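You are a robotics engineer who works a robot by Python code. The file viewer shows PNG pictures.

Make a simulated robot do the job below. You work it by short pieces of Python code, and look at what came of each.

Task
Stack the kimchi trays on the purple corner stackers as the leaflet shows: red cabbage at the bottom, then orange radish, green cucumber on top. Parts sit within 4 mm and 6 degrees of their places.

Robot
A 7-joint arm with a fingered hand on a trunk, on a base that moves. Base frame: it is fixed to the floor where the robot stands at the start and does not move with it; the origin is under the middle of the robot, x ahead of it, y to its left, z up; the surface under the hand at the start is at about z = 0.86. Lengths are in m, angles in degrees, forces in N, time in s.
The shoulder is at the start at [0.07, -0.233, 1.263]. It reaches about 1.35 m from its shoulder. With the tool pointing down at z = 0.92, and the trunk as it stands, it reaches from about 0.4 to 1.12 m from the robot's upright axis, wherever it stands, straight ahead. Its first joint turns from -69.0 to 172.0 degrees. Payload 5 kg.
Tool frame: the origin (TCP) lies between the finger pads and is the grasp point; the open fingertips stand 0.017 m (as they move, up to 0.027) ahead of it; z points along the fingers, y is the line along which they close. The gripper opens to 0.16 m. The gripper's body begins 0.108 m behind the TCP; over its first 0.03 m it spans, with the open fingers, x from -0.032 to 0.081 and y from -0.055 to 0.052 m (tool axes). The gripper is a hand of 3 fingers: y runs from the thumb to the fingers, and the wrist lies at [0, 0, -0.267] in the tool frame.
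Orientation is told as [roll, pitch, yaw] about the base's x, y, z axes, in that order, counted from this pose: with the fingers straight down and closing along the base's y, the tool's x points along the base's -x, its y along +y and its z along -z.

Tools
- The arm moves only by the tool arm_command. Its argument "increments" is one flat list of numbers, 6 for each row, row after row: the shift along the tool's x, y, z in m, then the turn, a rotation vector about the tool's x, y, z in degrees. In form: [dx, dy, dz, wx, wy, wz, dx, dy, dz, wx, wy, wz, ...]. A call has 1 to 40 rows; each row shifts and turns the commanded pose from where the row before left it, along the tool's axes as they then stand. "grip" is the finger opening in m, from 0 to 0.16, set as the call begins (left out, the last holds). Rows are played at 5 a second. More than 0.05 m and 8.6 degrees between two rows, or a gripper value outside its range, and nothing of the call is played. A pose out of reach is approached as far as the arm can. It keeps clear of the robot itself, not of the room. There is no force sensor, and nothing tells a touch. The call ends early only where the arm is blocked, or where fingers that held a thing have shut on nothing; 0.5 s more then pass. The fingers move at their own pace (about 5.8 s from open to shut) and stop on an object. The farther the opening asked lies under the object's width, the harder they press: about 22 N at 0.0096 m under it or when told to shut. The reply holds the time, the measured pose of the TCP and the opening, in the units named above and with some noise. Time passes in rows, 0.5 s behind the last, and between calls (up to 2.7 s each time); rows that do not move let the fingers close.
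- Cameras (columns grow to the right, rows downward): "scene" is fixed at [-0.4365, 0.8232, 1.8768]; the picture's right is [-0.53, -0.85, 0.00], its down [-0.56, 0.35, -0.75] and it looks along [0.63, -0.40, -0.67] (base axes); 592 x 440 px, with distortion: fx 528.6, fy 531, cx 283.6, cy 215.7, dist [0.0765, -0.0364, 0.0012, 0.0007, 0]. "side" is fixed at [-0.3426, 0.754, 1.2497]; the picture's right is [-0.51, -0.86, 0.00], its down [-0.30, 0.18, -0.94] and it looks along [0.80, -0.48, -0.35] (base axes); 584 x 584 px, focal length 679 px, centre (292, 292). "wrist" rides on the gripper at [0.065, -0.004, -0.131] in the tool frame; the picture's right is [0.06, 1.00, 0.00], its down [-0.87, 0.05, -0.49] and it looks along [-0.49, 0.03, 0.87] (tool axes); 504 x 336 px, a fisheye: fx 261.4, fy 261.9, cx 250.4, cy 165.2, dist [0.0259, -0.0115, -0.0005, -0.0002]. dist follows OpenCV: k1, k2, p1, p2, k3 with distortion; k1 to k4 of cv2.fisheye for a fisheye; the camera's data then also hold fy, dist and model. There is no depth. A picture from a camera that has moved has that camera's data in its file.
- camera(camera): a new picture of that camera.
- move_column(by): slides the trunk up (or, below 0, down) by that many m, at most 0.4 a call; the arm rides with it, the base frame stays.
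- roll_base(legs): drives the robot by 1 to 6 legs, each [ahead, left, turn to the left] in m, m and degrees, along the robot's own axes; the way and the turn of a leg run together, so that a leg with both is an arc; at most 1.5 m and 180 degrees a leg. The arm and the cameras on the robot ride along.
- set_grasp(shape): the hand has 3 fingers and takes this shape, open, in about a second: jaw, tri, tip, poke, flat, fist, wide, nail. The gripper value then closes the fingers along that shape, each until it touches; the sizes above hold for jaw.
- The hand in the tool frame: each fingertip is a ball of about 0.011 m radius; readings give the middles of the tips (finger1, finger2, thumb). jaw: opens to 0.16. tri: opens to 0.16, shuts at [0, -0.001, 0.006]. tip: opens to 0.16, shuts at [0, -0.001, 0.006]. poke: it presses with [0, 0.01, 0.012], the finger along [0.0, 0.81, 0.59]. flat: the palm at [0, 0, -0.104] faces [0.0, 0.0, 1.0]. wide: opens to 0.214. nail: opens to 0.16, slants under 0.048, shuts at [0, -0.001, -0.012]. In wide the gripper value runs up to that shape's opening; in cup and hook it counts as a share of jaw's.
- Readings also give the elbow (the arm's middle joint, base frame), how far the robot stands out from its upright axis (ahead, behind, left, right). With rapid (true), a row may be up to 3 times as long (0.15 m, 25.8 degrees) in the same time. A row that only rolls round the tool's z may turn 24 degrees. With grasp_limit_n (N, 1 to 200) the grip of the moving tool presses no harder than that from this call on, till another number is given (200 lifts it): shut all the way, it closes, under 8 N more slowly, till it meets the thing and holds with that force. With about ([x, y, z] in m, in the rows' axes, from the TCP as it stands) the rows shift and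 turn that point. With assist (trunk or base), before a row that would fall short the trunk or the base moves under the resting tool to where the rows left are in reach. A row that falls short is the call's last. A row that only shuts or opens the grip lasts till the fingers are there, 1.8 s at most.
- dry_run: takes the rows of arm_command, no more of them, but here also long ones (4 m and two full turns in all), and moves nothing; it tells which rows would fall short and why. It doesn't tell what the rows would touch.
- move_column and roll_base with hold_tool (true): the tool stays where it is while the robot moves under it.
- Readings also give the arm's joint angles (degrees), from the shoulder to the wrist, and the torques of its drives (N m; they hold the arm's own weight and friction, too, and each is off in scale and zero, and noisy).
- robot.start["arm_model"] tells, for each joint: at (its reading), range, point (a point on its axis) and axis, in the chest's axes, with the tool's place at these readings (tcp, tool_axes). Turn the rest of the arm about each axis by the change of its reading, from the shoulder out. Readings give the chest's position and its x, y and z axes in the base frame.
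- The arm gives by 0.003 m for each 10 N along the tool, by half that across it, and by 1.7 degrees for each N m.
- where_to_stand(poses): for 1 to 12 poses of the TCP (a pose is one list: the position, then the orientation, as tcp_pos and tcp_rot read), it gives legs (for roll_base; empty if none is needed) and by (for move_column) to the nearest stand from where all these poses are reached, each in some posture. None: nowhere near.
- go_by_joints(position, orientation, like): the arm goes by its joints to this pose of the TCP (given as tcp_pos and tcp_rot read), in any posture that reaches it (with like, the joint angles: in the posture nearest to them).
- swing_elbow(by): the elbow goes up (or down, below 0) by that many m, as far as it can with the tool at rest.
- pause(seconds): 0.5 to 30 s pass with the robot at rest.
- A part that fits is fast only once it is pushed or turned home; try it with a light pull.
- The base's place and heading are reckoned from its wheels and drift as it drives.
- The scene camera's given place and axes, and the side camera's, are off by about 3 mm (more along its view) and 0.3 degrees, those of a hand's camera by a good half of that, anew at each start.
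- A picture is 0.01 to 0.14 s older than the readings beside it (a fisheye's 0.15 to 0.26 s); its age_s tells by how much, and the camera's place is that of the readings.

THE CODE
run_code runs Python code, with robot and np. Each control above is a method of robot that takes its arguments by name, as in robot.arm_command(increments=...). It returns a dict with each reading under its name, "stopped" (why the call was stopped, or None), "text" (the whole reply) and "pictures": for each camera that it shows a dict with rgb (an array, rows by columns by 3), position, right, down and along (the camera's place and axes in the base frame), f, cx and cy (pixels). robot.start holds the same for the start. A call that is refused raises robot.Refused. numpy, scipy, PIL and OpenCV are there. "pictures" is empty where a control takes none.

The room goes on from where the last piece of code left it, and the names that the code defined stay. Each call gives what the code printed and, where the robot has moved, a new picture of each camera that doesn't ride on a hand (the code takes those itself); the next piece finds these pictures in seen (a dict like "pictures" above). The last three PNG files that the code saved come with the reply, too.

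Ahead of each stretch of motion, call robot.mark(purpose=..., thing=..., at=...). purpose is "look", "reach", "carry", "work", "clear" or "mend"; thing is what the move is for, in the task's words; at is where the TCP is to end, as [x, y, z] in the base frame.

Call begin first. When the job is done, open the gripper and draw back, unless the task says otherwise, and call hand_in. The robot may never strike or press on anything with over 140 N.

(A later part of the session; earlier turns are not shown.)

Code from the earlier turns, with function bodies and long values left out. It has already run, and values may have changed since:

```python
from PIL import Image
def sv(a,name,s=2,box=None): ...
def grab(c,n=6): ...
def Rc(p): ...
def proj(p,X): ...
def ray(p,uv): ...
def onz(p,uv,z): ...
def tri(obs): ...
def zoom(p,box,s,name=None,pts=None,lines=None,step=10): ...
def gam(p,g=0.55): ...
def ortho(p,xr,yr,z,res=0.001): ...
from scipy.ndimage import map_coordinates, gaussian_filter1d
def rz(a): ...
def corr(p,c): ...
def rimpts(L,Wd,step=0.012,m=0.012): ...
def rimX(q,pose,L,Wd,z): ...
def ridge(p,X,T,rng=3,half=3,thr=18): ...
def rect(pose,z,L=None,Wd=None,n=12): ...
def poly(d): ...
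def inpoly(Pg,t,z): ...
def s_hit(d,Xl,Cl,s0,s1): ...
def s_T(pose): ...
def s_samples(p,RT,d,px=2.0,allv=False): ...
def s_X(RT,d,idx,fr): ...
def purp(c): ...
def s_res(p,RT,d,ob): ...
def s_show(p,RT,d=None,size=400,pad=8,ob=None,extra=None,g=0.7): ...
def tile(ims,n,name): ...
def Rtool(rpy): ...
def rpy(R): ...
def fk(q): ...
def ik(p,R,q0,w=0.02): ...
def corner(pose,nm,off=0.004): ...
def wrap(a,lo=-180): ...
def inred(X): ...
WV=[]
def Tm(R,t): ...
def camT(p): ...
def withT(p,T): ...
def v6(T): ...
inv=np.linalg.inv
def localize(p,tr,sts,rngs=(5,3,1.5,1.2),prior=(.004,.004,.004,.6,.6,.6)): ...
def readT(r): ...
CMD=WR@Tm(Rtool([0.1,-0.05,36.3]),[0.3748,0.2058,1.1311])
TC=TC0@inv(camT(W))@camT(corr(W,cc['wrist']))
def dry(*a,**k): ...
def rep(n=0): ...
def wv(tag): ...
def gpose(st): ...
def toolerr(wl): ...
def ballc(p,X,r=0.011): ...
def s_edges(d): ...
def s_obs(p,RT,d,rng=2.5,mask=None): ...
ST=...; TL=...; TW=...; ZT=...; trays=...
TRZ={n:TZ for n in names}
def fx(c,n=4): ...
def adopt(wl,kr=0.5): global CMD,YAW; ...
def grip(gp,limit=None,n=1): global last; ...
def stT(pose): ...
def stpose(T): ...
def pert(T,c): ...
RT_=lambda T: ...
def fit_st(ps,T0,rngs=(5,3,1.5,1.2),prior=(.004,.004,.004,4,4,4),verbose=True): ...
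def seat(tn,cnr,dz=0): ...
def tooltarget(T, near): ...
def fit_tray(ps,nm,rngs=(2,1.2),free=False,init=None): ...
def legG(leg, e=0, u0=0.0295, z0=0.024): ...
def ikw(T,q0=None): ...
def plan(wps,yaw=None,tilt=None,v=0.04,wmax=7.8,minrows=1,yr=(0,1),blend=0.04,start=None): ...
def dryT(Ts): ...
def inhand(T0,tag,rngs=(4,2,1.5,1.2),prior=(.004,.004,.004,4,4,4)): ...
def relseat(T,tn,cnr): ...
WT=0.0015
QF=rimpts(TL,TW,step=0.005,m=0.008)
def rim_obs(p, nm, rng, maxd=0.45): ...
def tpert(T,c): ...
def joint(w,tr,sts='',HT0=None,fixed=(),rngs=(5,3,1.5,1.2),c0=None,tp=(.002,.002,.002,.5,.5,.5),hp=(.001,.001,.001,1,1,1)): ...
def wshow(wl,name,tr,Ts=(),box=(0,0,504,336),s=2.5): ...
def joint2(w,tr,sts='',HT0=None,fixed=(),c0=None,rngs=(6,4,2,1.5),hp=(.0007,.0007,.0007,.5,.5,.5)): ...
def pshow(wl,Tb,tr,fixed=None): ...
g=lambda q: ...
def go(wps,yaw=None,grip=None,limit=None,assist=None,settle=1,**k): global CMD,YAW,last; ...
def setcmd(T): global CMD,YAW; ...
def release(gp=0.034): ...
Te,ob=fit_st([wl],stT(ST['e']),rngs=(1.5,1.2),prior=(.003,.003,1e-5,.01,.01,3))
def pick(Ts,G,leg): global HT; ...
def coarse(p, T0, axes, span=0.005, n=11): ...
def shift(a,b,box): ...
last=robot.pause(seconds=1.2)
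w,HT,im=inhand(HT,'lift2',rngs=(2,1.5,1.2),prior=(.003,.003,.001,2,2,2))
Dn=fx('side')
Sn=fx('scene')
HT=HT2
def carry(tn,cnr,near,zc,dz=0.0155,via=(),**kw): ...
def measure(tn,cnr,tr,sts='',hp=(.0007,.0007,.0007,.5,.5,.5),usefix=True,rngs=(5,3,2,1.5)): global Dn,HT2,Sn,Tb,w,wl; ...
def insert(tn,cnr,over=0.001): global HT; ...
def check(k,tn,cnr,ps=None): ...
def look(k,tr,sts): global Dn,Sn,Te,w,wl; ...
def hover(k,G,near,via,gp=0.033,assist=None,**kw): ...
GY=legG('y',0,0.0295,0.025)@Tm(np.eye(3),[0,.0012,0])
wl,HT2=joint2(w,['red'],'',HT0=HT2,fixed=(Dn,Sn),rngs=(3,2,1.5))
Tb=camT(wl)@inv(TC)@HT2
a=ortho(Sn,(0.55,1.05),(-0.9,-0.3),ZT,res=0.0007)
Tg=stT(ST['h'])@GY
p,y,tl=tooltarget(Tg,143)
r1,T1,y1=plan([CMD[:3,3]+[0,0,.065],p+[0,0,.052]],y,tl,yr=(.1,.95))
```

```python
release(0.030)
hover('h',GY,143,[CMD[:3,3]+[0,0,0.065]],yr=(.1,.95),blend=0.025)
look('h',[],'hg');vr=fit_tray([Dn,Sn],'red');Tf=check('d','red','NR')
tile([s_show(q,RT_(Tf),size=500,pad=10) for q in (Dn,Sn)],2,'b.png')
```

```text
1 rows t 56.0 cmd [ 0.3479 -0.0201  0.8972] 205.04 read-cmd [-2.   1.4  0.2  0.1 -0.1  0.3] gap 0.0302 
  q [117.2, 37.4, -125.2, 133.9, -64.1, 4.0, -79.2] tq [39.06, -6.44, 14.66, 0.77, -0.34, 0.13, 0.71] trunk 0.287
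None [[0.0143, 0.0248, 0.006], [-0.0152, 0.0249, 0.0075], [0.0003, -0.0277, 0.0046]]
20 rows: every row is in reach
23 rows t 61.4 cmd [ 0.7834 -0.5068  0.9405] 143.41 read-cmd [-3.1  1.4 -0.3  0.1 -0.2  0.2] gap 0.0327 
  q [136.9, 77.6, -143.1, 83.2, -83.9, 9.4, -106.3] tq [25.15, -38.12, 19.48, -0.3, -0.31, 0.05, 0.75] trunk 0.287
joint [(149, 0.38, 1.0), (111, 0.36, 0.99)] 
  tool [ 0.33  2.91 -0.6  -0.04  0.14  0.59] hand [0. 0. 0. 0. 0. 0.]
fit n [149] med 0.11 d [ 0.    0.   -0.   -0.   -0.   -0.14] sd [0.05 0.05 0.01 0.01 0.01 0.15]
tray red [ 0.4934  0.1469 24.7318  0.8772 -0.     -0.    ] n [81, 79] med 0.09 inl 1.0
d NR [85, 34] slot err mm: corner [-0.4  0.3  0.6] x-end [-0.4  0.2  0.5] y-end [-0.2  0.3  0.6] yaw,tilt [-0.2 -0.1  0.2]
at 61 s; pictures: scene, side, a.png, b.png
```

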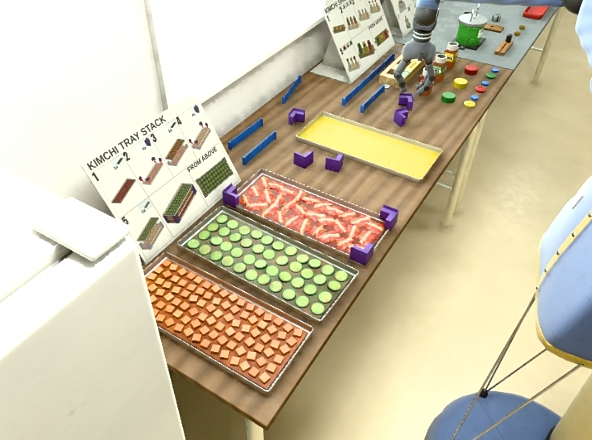

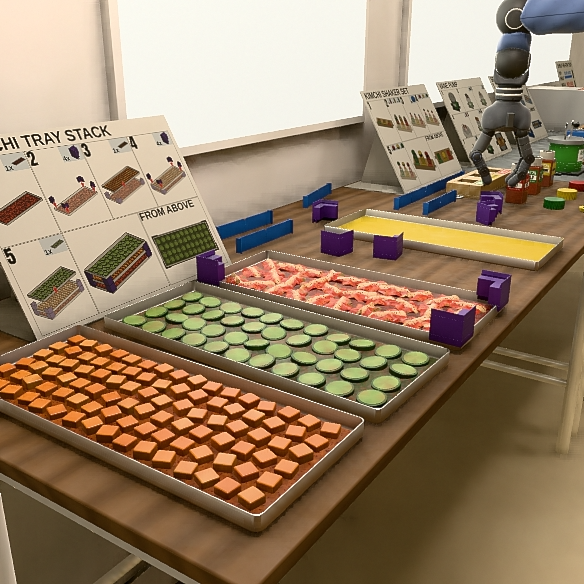

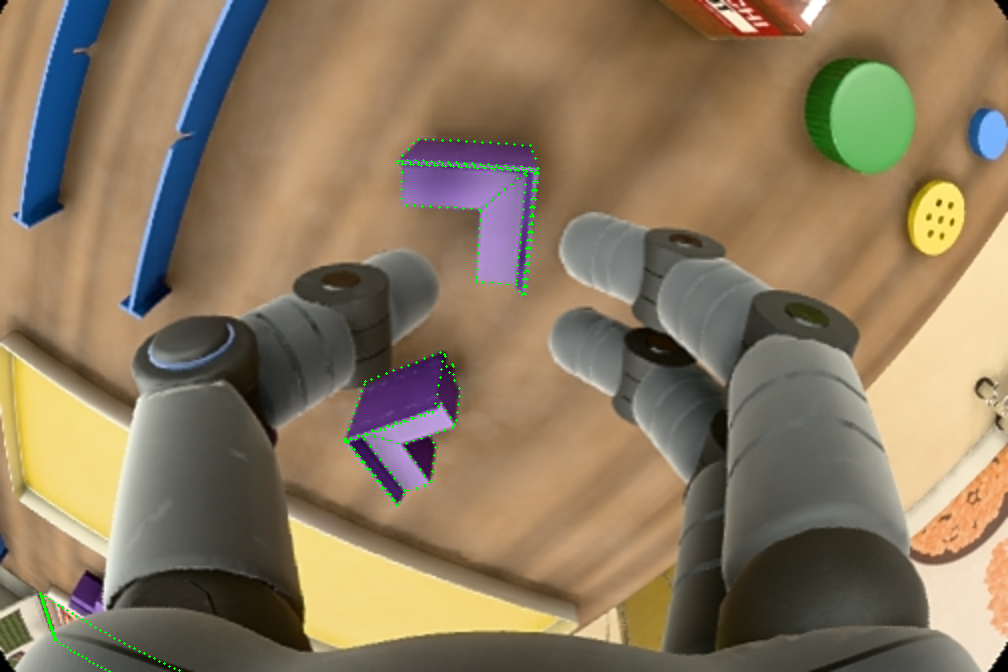

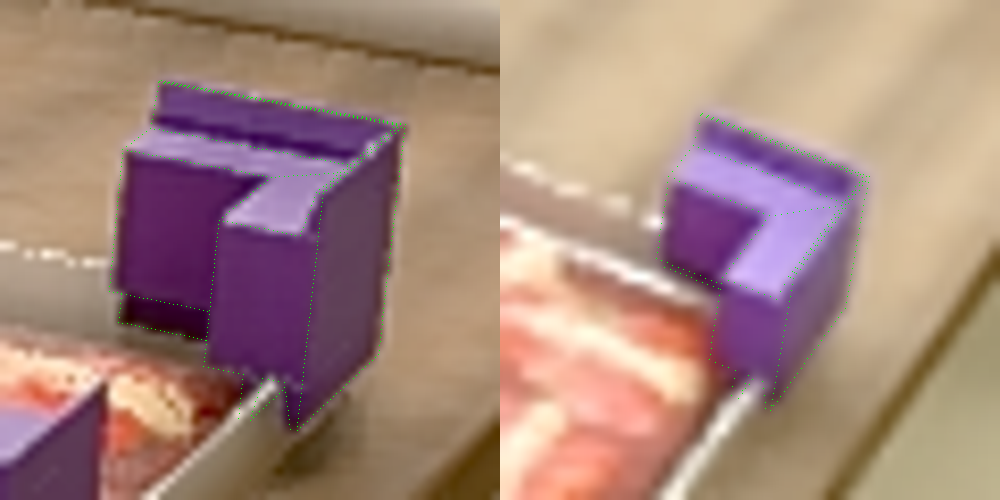

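```python
trays['red']=vr[:3]
adopt(wl,0.8)
im=pick(Te,GY,'y');Image.fromarray(im).save('a.png');print([np.round((inv(HT)@np.r_[x,1])[:3]*1e3,1) for x in last['fingertips']])
```

```text
adopt [ 0.33  2.91 -0.6  -0.04  0.14  0.59]
6 rows t 62.9 cmd [ 0.7834 -0.5068  0.8885] 143.27 read-cmd [-2.3 -2.5  0.2  0.1  0.  -0.2] gap 0.0327 
  q [125.2, 79.3, -133.9, 82.5, -81.4, 6.9, -106.3] tq [25.44, -29.88, 18.93, 0.33, -0.21, -0.05, 0.75] trunk 0.287
1 rows t 64.0 cmd [ 0.7834 -0.5068  0.8885] 143.27 read-cmd [-2.2 -2.4  0.1  0.2 -0.  -0.2] gap 0.016 
  q [125.2, 79.3, -133.9, 82.5, -81.3, 6.9, -106.3] tq [25.37, -29.67, 19.5, 0.7, -0.31, -0.07, 0.78] trunk 0.287
None [[0.0153, 0.018, 0.0059], [-0.015, 0.0175, 0.0073], [0.001, -0.0175, 0.0043]]
fit n [183] med 0.12 d [-1.09 -0.3   0.59  0.4  -0.65 -1.69] sd [0.03 0.06 0.16 0.09 0.23 0.12]
[array([-9.1, 13.7, 24.3]), array([-9.6, 44. , 22.7]), array([25.9, 29.1, 25.4])]
at 64 s; pictures: scene, side, a.png
```

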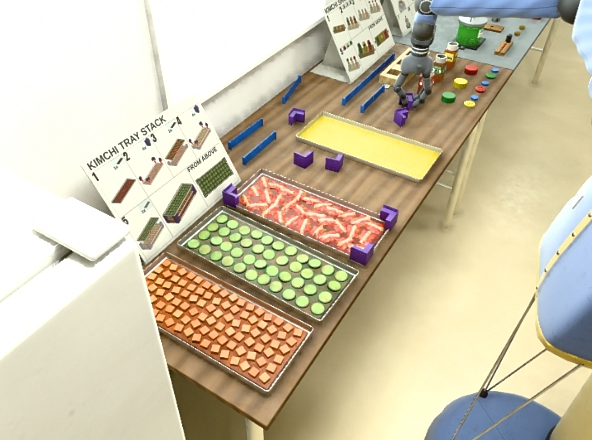

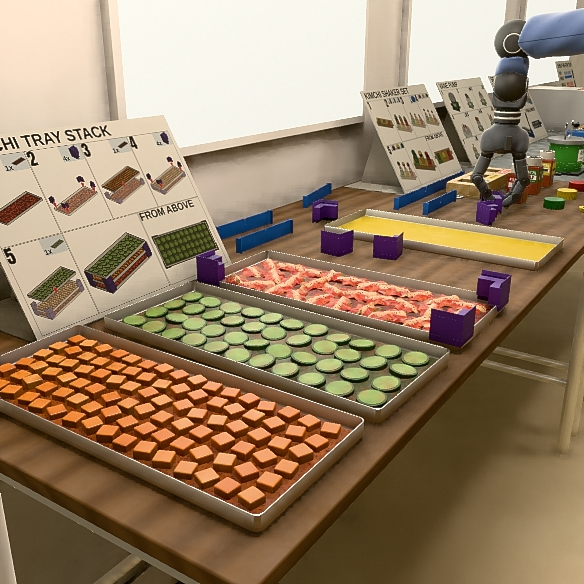

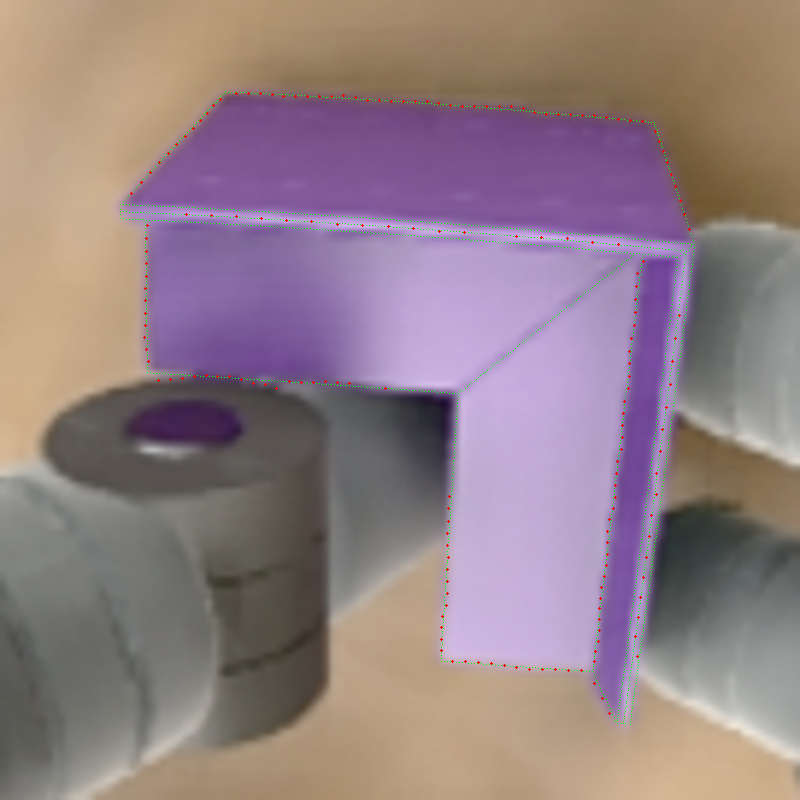

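```python
carry('red','FR',205,0.957,yr=(.1,.9),blend=0.02)
measure('red','FR',['red'],'',hp=(.001,.001,.001,1,1,1),rngs=(7,5,3,2,1.5))
```

```text
22 rows: every row is in reach
25 rows t 69.3 cmd [0.7149 0.149  0.9141] 206.42 read-cmd [ 3.9 -1.   2.4  0.1 -0.2 -0.6] gap 0.016 
  q [109.2, 25.4, -127.0, 73.3, -67.5, 23.3, -123.2] tq [58.49, -2.86, 15.7, -5.06, -0.21, -0.02, 0.74] trunk 0.287
joint [(73, 0.44, 1.0), (183, 0.33, 0.99), (42, 1.4, 0.81), (19, 0.79, 1.0)] 
  tool [ 7.71 -2.16  1.84  0.38 -0.23 -0.85] hand [ 0.  0. -0.  0.  0. -0.]
joint [(73, 0.28, 1.0), (181, 0.28, 1.0), (41, 1.25, 0.73), (19, 1.04, 1.0)] 
  tool [ 7.77 -1.84  1.65  0.32 -0.15 -0.75] hand [ 0.01 -0.08  0.02  0.48  0.42 -0.15]
slot err mm: corner [-5.4 -6.2 17.3] x-end [-5.4 -6.8 17.1] y-end [-4.8 -6.2 17.4] yaw,tilt [-0.9  0.2  0.2]
at 69 s; pictures: scene, side, a.png
```

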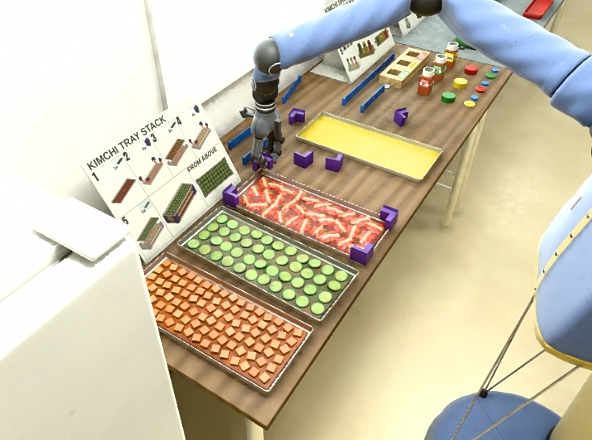

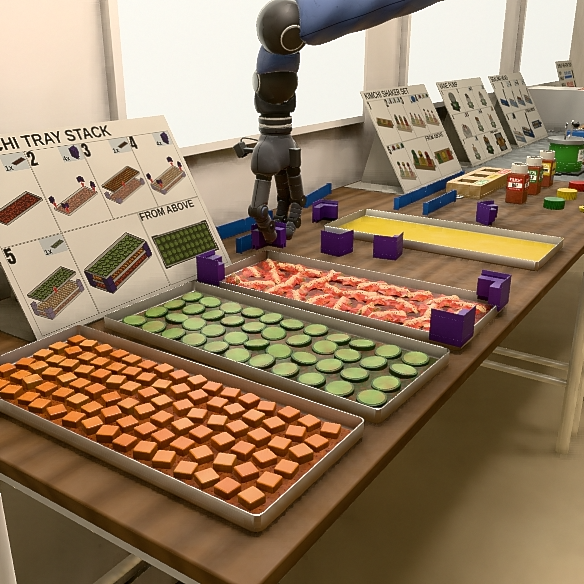

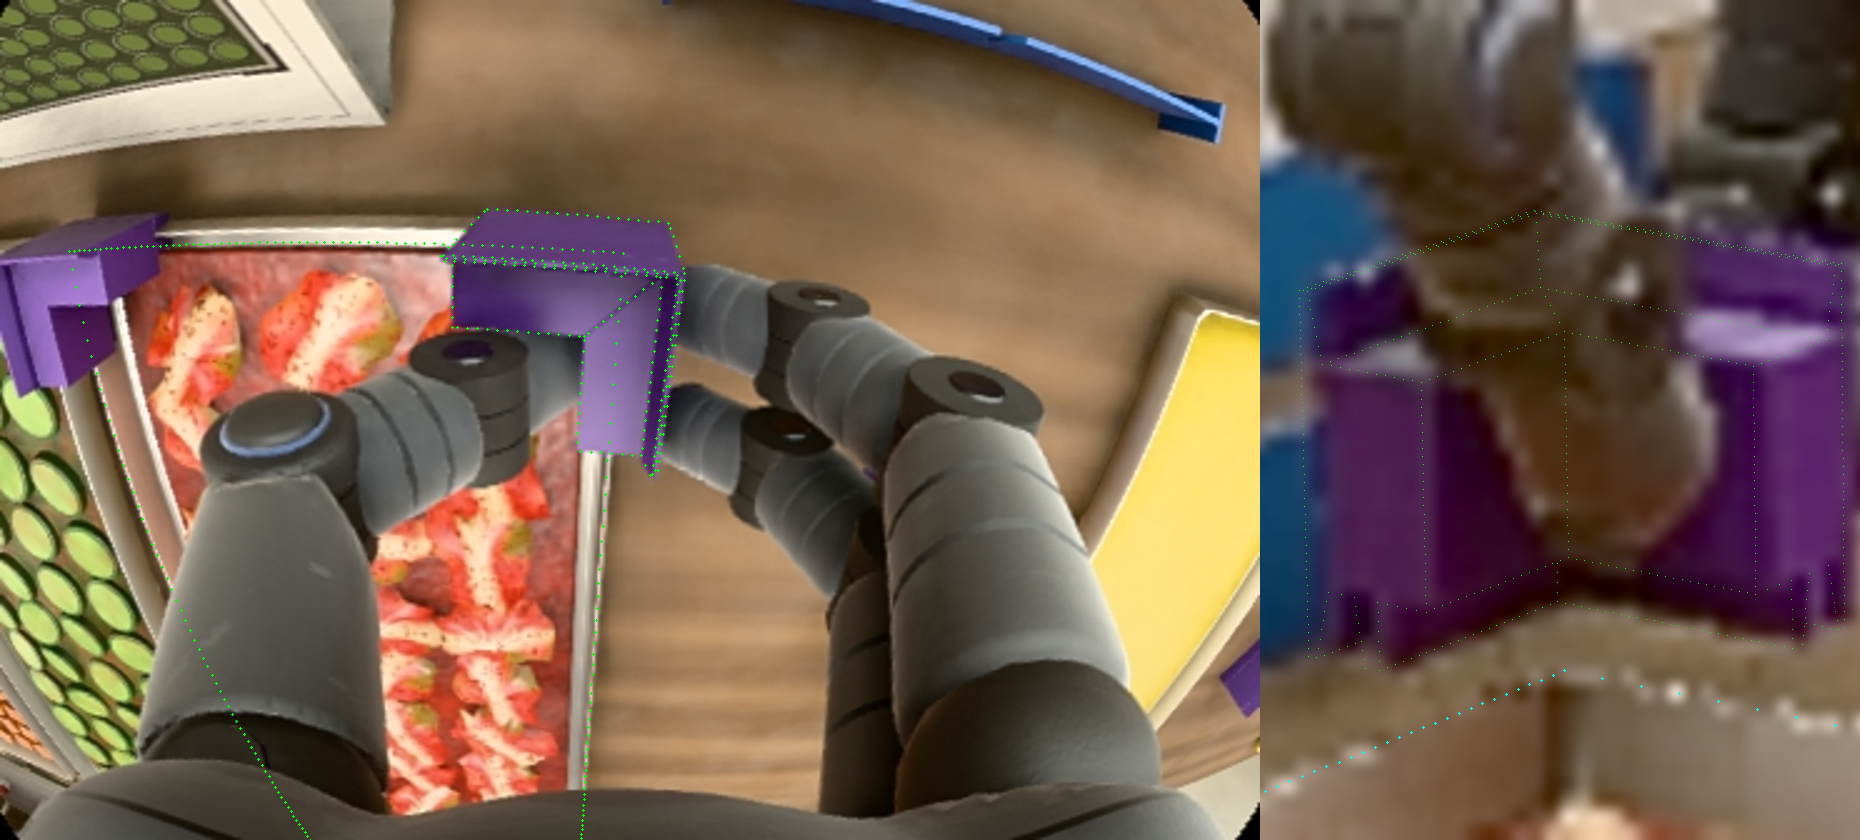

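```python
wl2,HT3=joint2(w,['red'],'e',HT0=HT2,fixed=(Dn,Sn),rngs=(3,2,1.5),c0=toolerr(wl)/[1e3,1e3,1e3,1,1,1]);Tb2=camT(wl2)@inv(TC)@HT3;relseat(Tb2,'red','FR')
Tf,ob=fit_st([Dn,Sn],Tb,rngs=(1.5,1.2),prior=(.003,.003,.003,.5,.5,.5));relseat(Tf,'red','FR')
a=zoom(w,(0,70,200,130),8,pts=rim_obs(wl,'red',1.2)[1]);b=zoom(w,(0,70,200,130),8)
Image.fromarray(np.vstack([a,b,wshow(wl2,None,['red'],[Tb2,stT(ST['e'])],(0,70,200,130),8)])).save('a.png')
```

```text
joint [(58, 0.39, 1.0), (96, 0.72, 0.77), (182, 0.33, 0.99), (41, 0.49, 0.95), (20, 0.33, 1.0)] 
  tool [ 5.12 -2.06  2.93  0.21 -0.64 -0.48] hand [ 0. -0. -0. -0. -0. -0.]
joint [(69, 0.32, 1.0), (145, 0.41, 0.97), (181, 0.33, 0.99), (43, 0.47, 0.98), (20, 0.28, 0.95)] 
  tool [ 4.6  -1.77  3.3  -0.2  -0.39 -0.36] hand [ 0.03  0.02 -0.18 -0.02 -0.16 -0.04]
slot err mm: corner [-4.  -3.3 18.7] x-end [-4.  -3.7 18.3] y-end [-3.6 -3.3 18.9] yaw,tilt [-0.6  0.2  0.6]
fit n [42, 20] med 0.12 d [0.91 2.47 0.93 0.61 0.09 0.11] sd [1.22 0.93 0.51 0.72 0.48 0.52]
slot err mm: corner [-4.4 -3.4 18.1] x-end [-4.4 -4.  17.9] y-end [-3.9 -3.4 18.7] yaw,tilt [-0.8  0.8  0.3]
at 69 s; pictures: a.png
```

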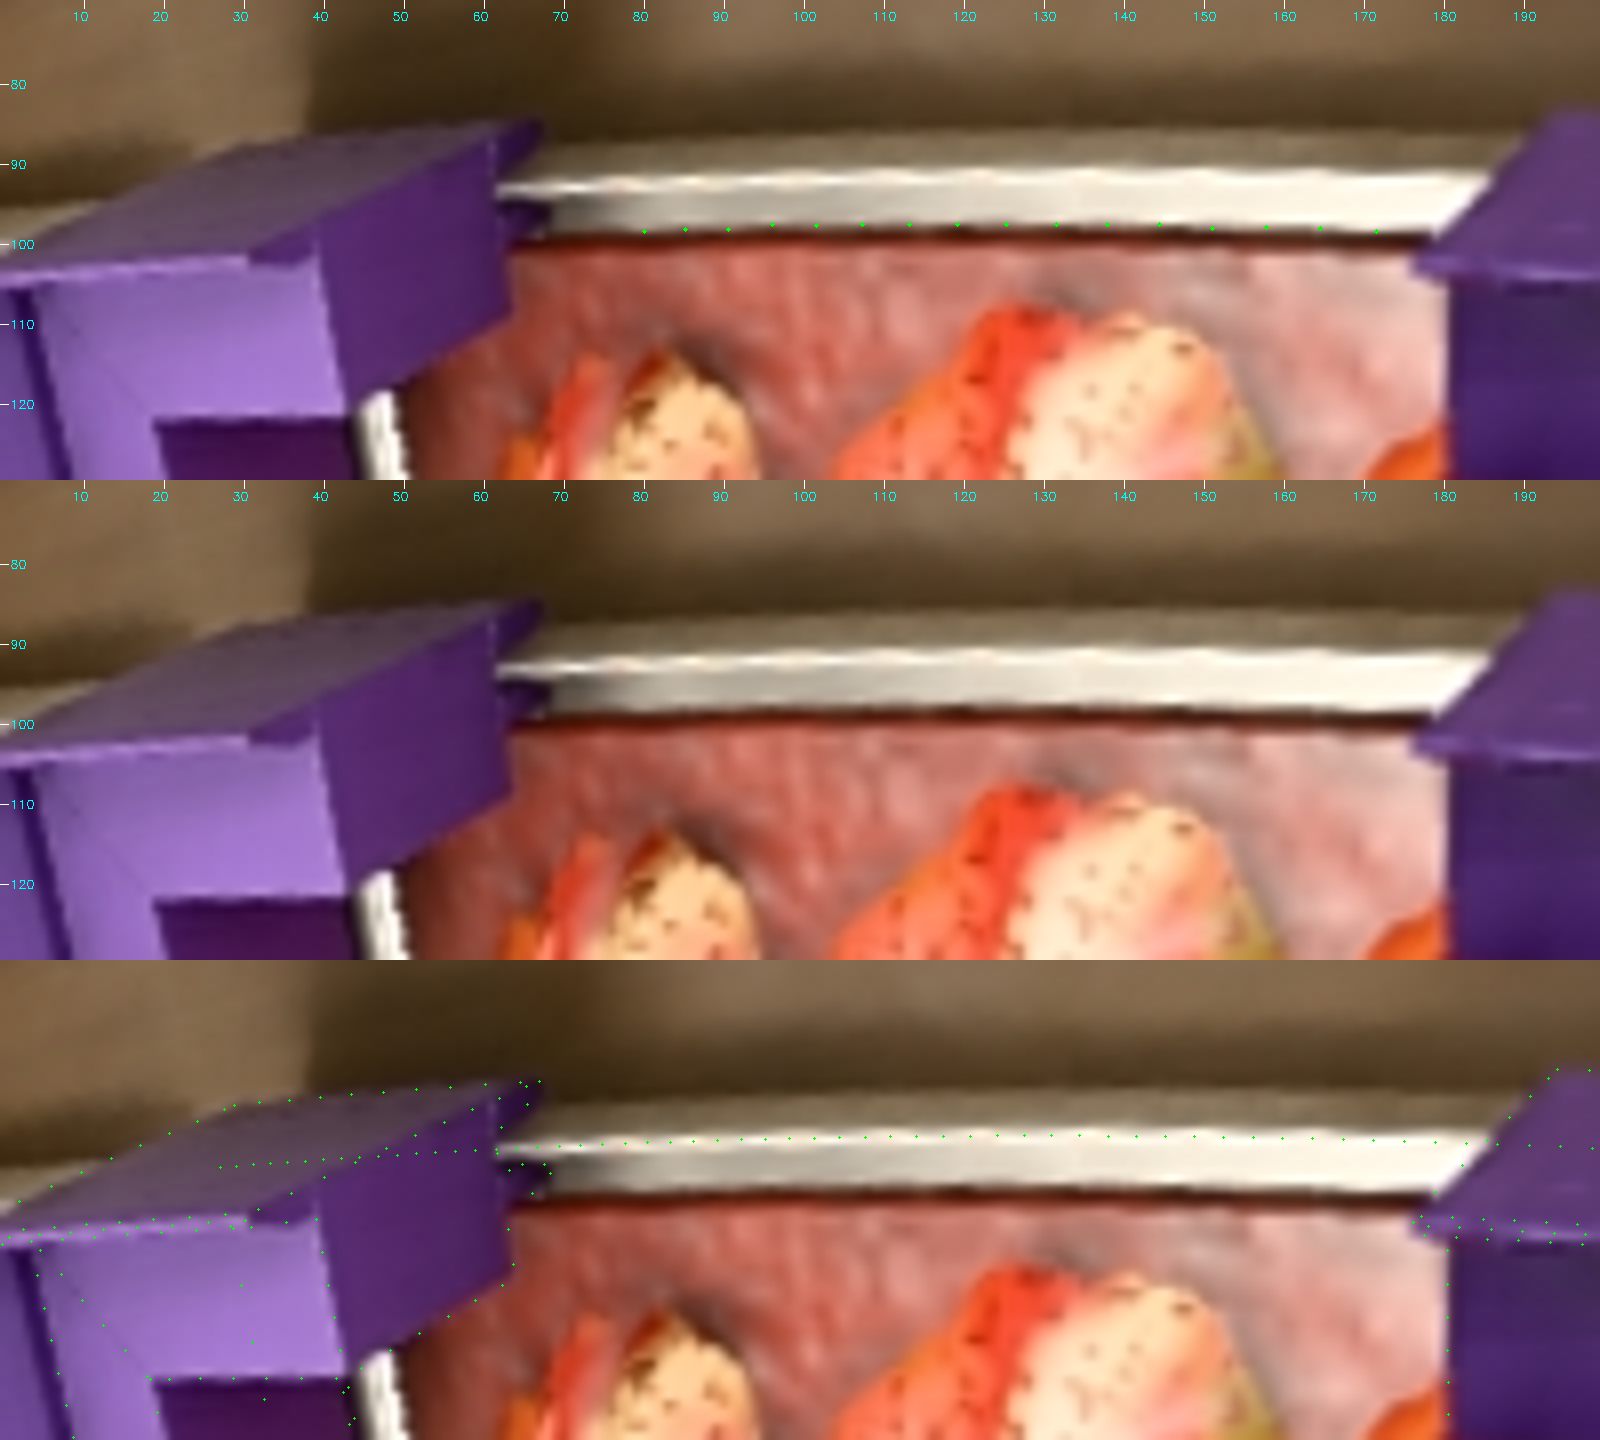

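```python
def edge_obs(p,X,T,N,rng,maxd=0.45):
    uv=proj(p,X);Hh,Wi=p['rgb'].shape[:2];ii=np.arange(len(X))
    k=(np.linalg.norm(X-p['position'],axis=1)<maxd)&(uv[:,0]>4)&(uv[:,0]<Wi-5)&(uv[:,1]>3)&(uv[:,1]<Hh-22)
    X,T,N,uv,ii=X[k],T[k],N[k],uv[k],ii[k]
    if not len(X): return X,uv,uv,ii
    t=proj(p,X+T*.001)-uv;t/=np.linalg.norm(t,axis=1)[:,None];n=np.stack([-t[:,1],t[:,0]],-1);n*=np.sign(((proj(p,X+N*.001)-uv)*n).sum(1))[:,None]
    ss=np.arange(-rng-2,rng+2.01,.1);aa=np.arange(-2.5,2.6,.5)
    G=uv[:,None,None]+ss[None,:,None,None]*n[:,None,None]+aa[None,None,:,None]*t[:,None,None]
    im=p['rgb'].astype(float);pr=np.stack([map_coordinates(im[...,c],[G[...,1],G[...,0]],order=1,mode='nearest').mean(2) for c in range(3)],-1)
    lum=pr@[.3,.55,.15];g=-gaussian_filter1d(lum,4,axis=1,order=1)*10;gm=g[:,20:-20];sm=ss[20:-20]
    cin=pr[:,10:-30];okk=(cin.min(-1)>110)&(cin.min(-1)>.66*cin.max(-1))&(purp(pr[:,40:])<.05)&(purp(cin)<.05)
    sc=gm*(gm>=g[:,19:-21])*(gm>g[:,21:-19])*okk*np.exp(-.5*(sm/rng)**2);j=sc.argmax(1);ok=sc.max(1)>14
    return X[ok],(uv+sm[j][:,None]*n)[ok],n[ok],ii[ok]
def rim_obs(p,nm,rng,maxd=0.45):
    X,T=rimX(QF,trays[nm],TL,TW,TRZ[nm]);N=np.cross(T,[0,0,1]);N*=np.sign(((X[:,:2]-trays[nm][:2])*N[:,:2]).sum(1))[:,None]
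    return edge_obs(p,X+N*WT/2,T,N,rng,maxd)[:3]
wl,HT2=joint2(w,['red'],'e',HT0=HT3,fixed=(Dn,Sn),rngs=(2,1.5),c0=toolerr(wl2)/[1e3,1e3,1e3,1,1,1]);Tb=camT(wl)@inv(TC)@HT2;relseat(Tb,'red','FR')
assert np.linalg.norm(Tb[:3,3]-Tb2[:3,3])<0.0015
insert('red','FR',0.0008)
measure('red','FR',['red'],'e',hp=(.002,.002,.002,2,2,2),rngs=(3,2,1.5));print(last['fingertips'])
```

```text
joint [(83, 0.3, 1.0), (146, 0.4, 0.95), (182, 0.33, 0.98), (43, 0.5, 0.93), (20, 0.27, 0.95)] 
  tool [ 4.59 -1.82  3.3  -0.18 -0.4  -0.38] hand [-0.  0.  0. -0. -0.  0.]
joint [(83, 0.26, 1.0), (144, 0.41, 0.97), (181, 0.33, 0.99), (43, 0.48, 0.98), (20, 0.26, 0.95)] 
  tool [ 4.59 -1.79  3.33 -0.21 -0.38 -0.37] hand [ 0.    0.01 -0.04 -0.   -0.09 -0.03]
slot err mm: corner [-4.  -3.3 18.7] x-end [-4.  -3.7 18.4] y-end [-3.6 -3.3 18.8] yaw,tilt [-0.6  0.2  0.5]
adopt [ 4.59 -1.79  3.33 -0.21 -0.38 -0.37]
8 rows t 70.9 cmd [0.715  0.149  0.8979] 206.63 read-cmd [-2.5  1.5  0.2  0.4  0.3 -0.2] gap 0.0162 
  q [107.9, 25.8, -126.7, 73.9, -65.9, 22.3, -123.1] tq [52.8, -3.64, 13.73, -4.16, -0.29, -0.05, 0.7] trunk 0.287
joint [(81, 0.43, 1.0), (107, 0.56, 0.89), (181, 0.5, 0.99), (39, 0.79, 0.9), (18, 0.6, 0.72)] 
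  tool [0.08 0.11 1.04 0.25 0.13 0.12] hand [ 0.  0.  0. -0. -0.  0.]
joint [(80, 0.5, 1.0), (96, 0.43, 0.99), (186, 0.29, 0.99), (39, 0.95, 0.9), (17, 0.23, 0.76)] 
  tool [0.09 0.03 0.62 0.43 0.16 0.12] hand [ 0.13 -0.02  0.54 -0.35  0.08  0.1 ]
slot err mm: corner [ 0.4 -0.3  0.4] x-end [ 0.4 -0.2  0.7] y-end [ 0.2 -0.3  0.2] yaw,tilt [ 0.2 -0.4 -0.4]
[[0.0153, 0.018, 0.0059], [-0.015, 0.0175, 0.0073], [0.0003, -0.0179, 0.0042]]
at 71 s; pictures: scene, side, a.png
```

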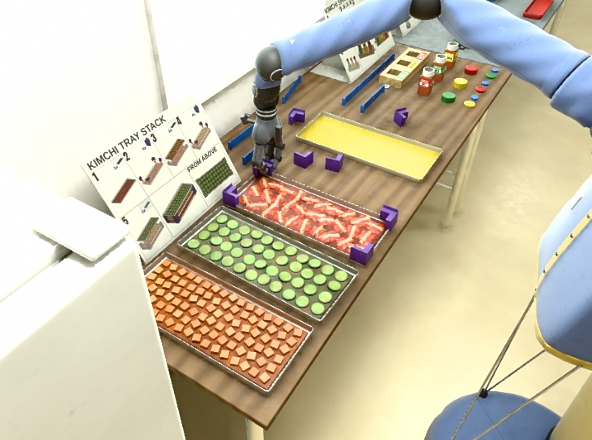

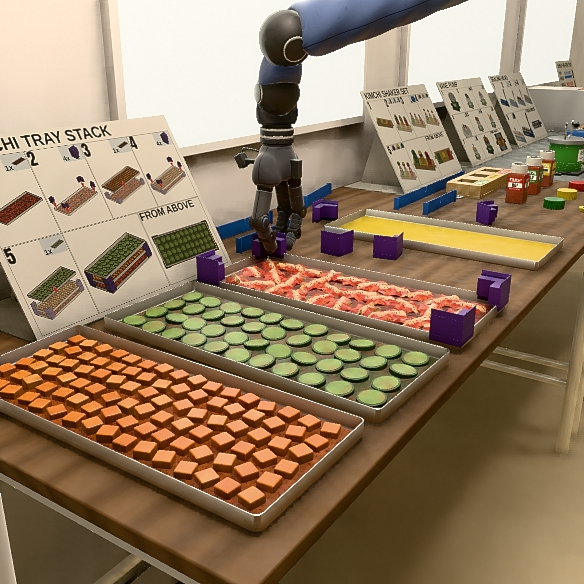

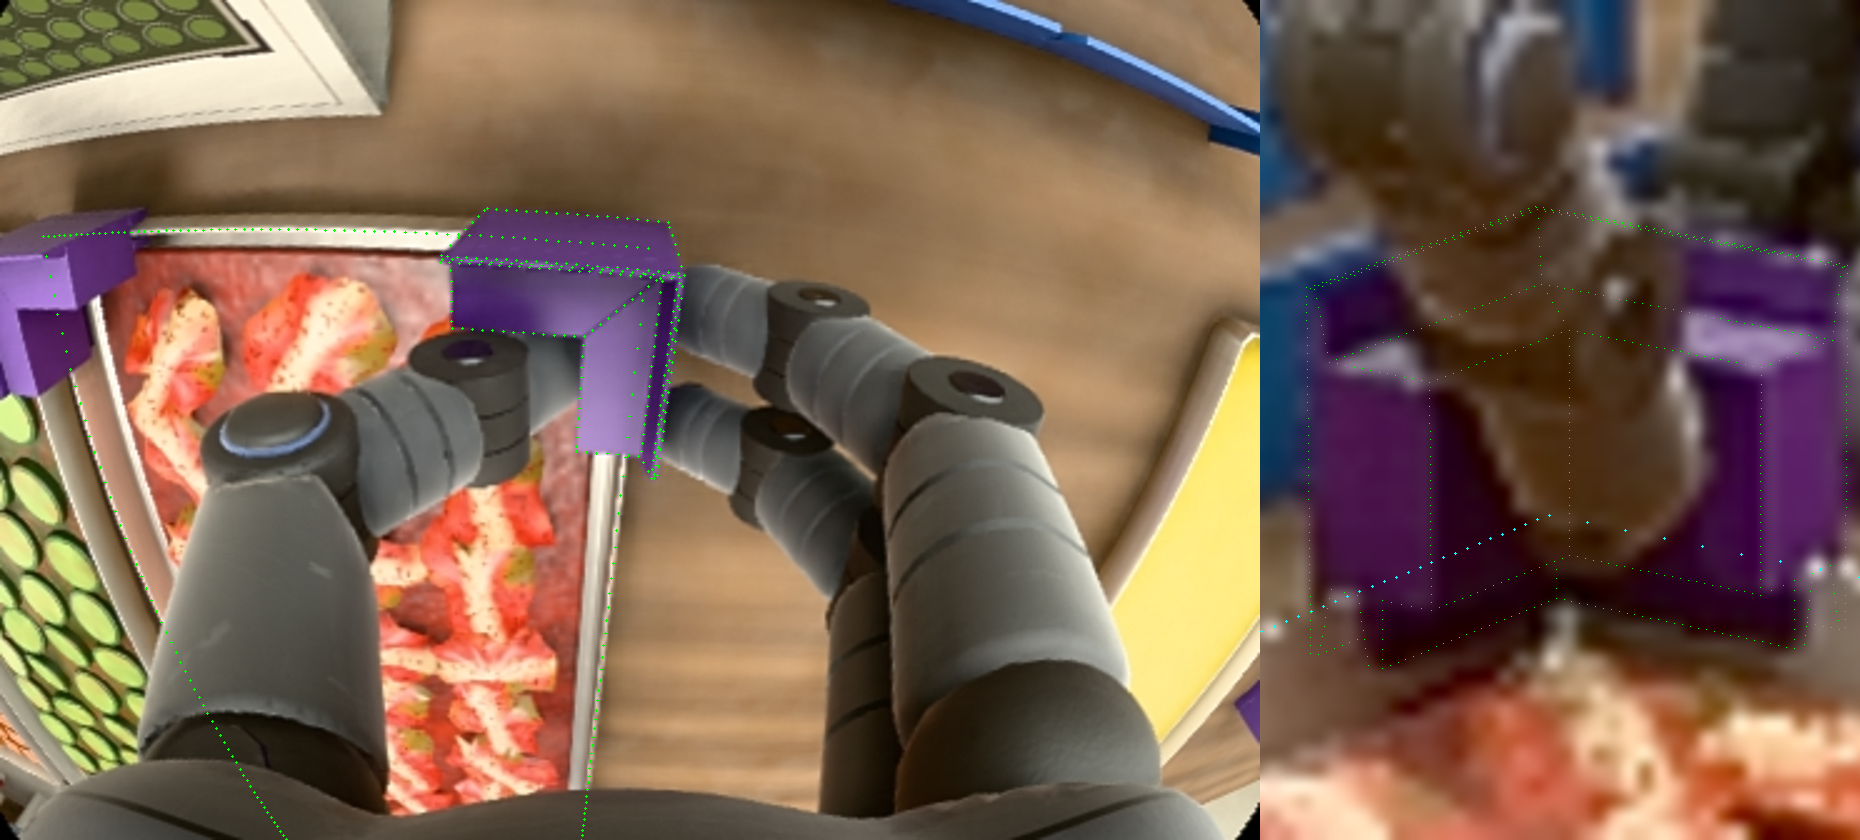

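```python
ST['h']=stpose(seat('red','FR'))
wq=[q for q in WV if q['tag']=='low NL1b'][0];zoom(wq,(0,170,300,336),4,'a.png',step=20)
def inred(X): return (np.asarray(X)-[*trays['red'][:2],0])@rz(trays['red'][2])
wq=[q for q in WV if q['tag']=='hover NL1'][0]
d1=ray(Sn,(160,340))[0];d2=ray(wq,(221,250))[0]
t=np.linalg.solve(np.array([d1[:2],-d2[:2]]).T,wq['position'][:2]-Sn['position'][:2]);X=Sn['position']+t[0]*d1;print('cabinet edge',X,inred(X))
print('orange',inred(np.r_[trays['orange'][:2],0]))
vo=fit_tray([Dn,Sn],'orange');vg=fit_tray([Dn,Sn],'green')
po=np.r_[vo[:2],0.93]
r1,T1,y1=plan([CMD[:3,3]+[0,0,.075],po+[0,0,.03],po],180+vo[2],(0,0))
Tt=lambda p,y:Tm(Rtool([0,0,y]),p)
dryT(T1+[Tt(np.r_[vo[:2],.865],y1),Tt(np.r_[vo[:2],.96],y1),Tt(np.r_[trays['red'][:2],.96],y1),Tt(np.r_[trays['red'][:2],.91],y1)])
print(ikw(Tt(np.r_[vo[:2],.865],y1)))
```

```text
cabinet edge [0.0272 0.7297 1.2526] [-0.1796  0.7244  1.2526]
orange [0.0058 0.4384 0.    ]
tray orange [ 0.3152  0.5475 24.8577  0.8772 -0.      0.    ] n [87, 80] med 0.09 inl 0.99
tray green [ 0.4018  0.3451 22.9792  0.8772  0.      0.    ] n [86, 99] med 0.09 inl 1.0
every row is in reach
fingertips at the last pose, as now bent (base frame): [[0.517, 0.148, 0.905], [0.489, 0.136, 0.905], [0.488, 0.174, 0.908]]
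(array([ 101.,  -17., -122.,   54.,  -67.,   29.,  -95.]), np.float64(0.004), [[0.3, 0.13, 1.35], [0.27, 0.54, 1.22], [0.31, 0.55, 1.14]])
at 71 s; pictures: scene, side, a.png
```

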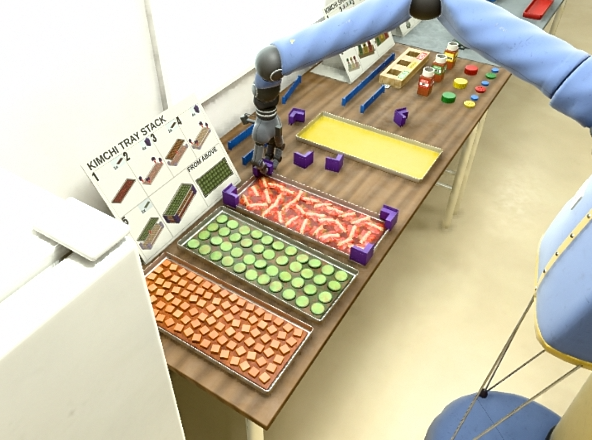

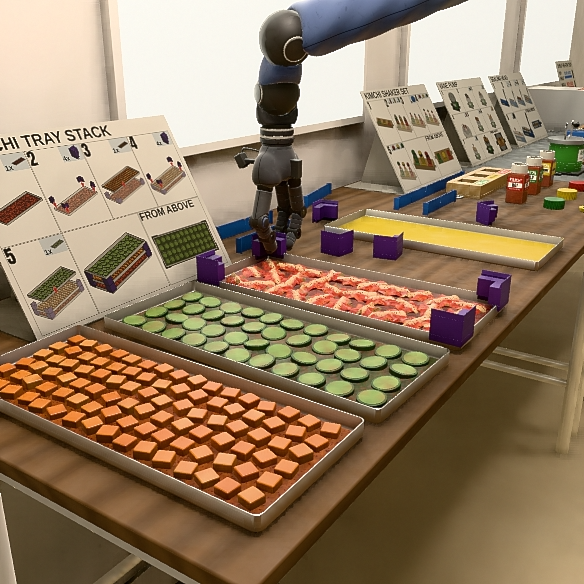

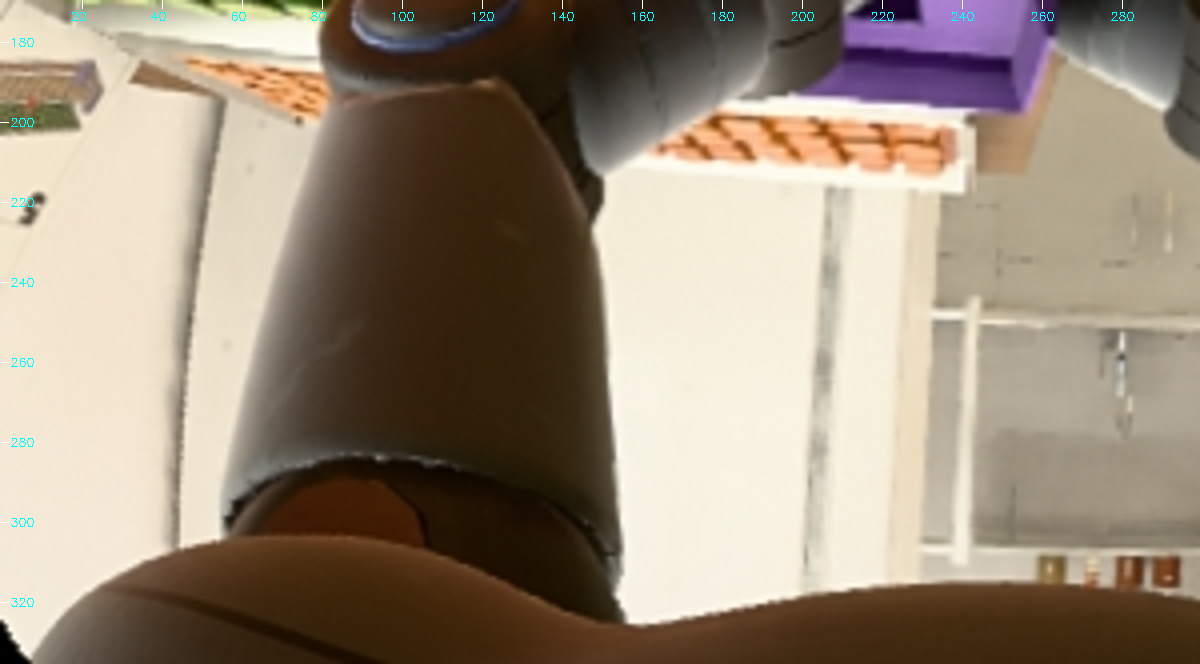

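```python
trays['orange']=vo[:3];trays['green']=vg[:3]
release(0.030)
robot.mark(purpose='reach',thing='orange radish tray',at=[float(vo[0]),float(vo[1]),0.867])
go([CMD[:3,3]+[0,0,.07],np.r_[vo[:2],0.92]],180+vo[2],tilt=(0,0),grip=0.16,minrows=21,blend=0.03,settle=0)
last=robot.set_grasp(shape='wide');rep();print(last['fingertips'])
w=wv('hover orange');Dn=fx('side');Sn=fx('scene')
wl,_=joint2(w,['orange','green'],'')
vr=fit_tray([Dn,Sn],'red');trays['red']=vr[:3]
for k,c in zip('bedh',['NL','FL','NR','FR']): check(k,'red',c)
wshow(wl,'a.png',['orange','green'],s=3);zoom(gam(Dn),(0,150,300,450),4,'b.png',step=0)
```

```text
1 rows t 72.1 cmd [0.715  0.149  0.8979] 206.63 read-cmd [-3.   0.7 -2.4  0.3  0.3 -0.1] gap 0.031 
  q [107.8, 25.9, -126.7, 74.0, -65.9, 22.1, -123.1] tq [57.47, -3.63, 15.84, -5.04, -0.3, 0.03, 0.73] trunk 0.287
None [[0.0152, 0.025, 0.0063], [-0.0153, 0.0245, 0.0061], [-0.0001, -0.0267, 0.0055]]
21 rows t 77.4 cmd [0.3152 0.5475 0.92  ] 204.86 read-cmd [1.3 1.9 1.4 0.1 0.2 0. ] gap 0.16 
  q [103.8, -15.8, -115.7, 54.8, -72.7, 27.4, -97.7] tq [55.17, 8.68, 12.85, -6.02, -0.21, 0.04, 0.71] trunk 0.287
0 rows t 78.3 cmd [0.3152 0.5475 0.92  ] 204.86 read-cmd [1.6 1.7 1.5 0.1 0.2 0. ] gap 0.2131 
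  q [103.8, -15.8, -115.8, 54.8, -72.7, 27.5, -97.7] tq [55.71, 8.12, 13.15, -6.14, -0.32, -0.02, 0.76] trunk 0.287
[[0.0142, 0.1171, -0.0115], [-0.0146, 0.117, -0.0112], [-0.0002, -0.1182, -0.0152]]
joint [(98, 0.28, 1.0), (88, 0.47, 0.99)] 
  tool [ 0.76 -2.3   1.34  0.13  0.29  0.47] hand [0. 0. 0. 0. 0. 0.]
tray red [ 0.4934  0.1467 24.7007  0.8772 -0.      0.    ] n [76, 65] med 0.1 inl 0.99
b NL [81, 28] slot err mm: corner [ 0.   0.4 -0.2] x-end [ 0.   0.6 -0.4] y-end [-0.1  0.4  0. ] yaw,tilt [0.2 0.4 0.2]
e FL [45, 5] slot err mm: corner [-1.  -0.3  1.2] x-end [-1.   0.2  0.6] y-end [-1.5 -0.3 -0.1] yaw,tilt [ 0.7 -2.   0.9]
d NR [84, 34] slot err mm: corner [-0.1  0.5  0.7] x-end [-0.1  0.4  0.5] y-end [0.  0.5 0.5] yaw,tilt [-0.2 -0.2  0.2]
h FR [56, 4] slot err mm: corner [ 0.5 -1.4  0.2] x-end [ 0.5 -1.   0.2] y-end [ 0.2 -1.4 -0. ] yaw,tilt [ 0.5 -0.4  0.1]
at 78 s; pictures: scene, side, a.png, b.png
```

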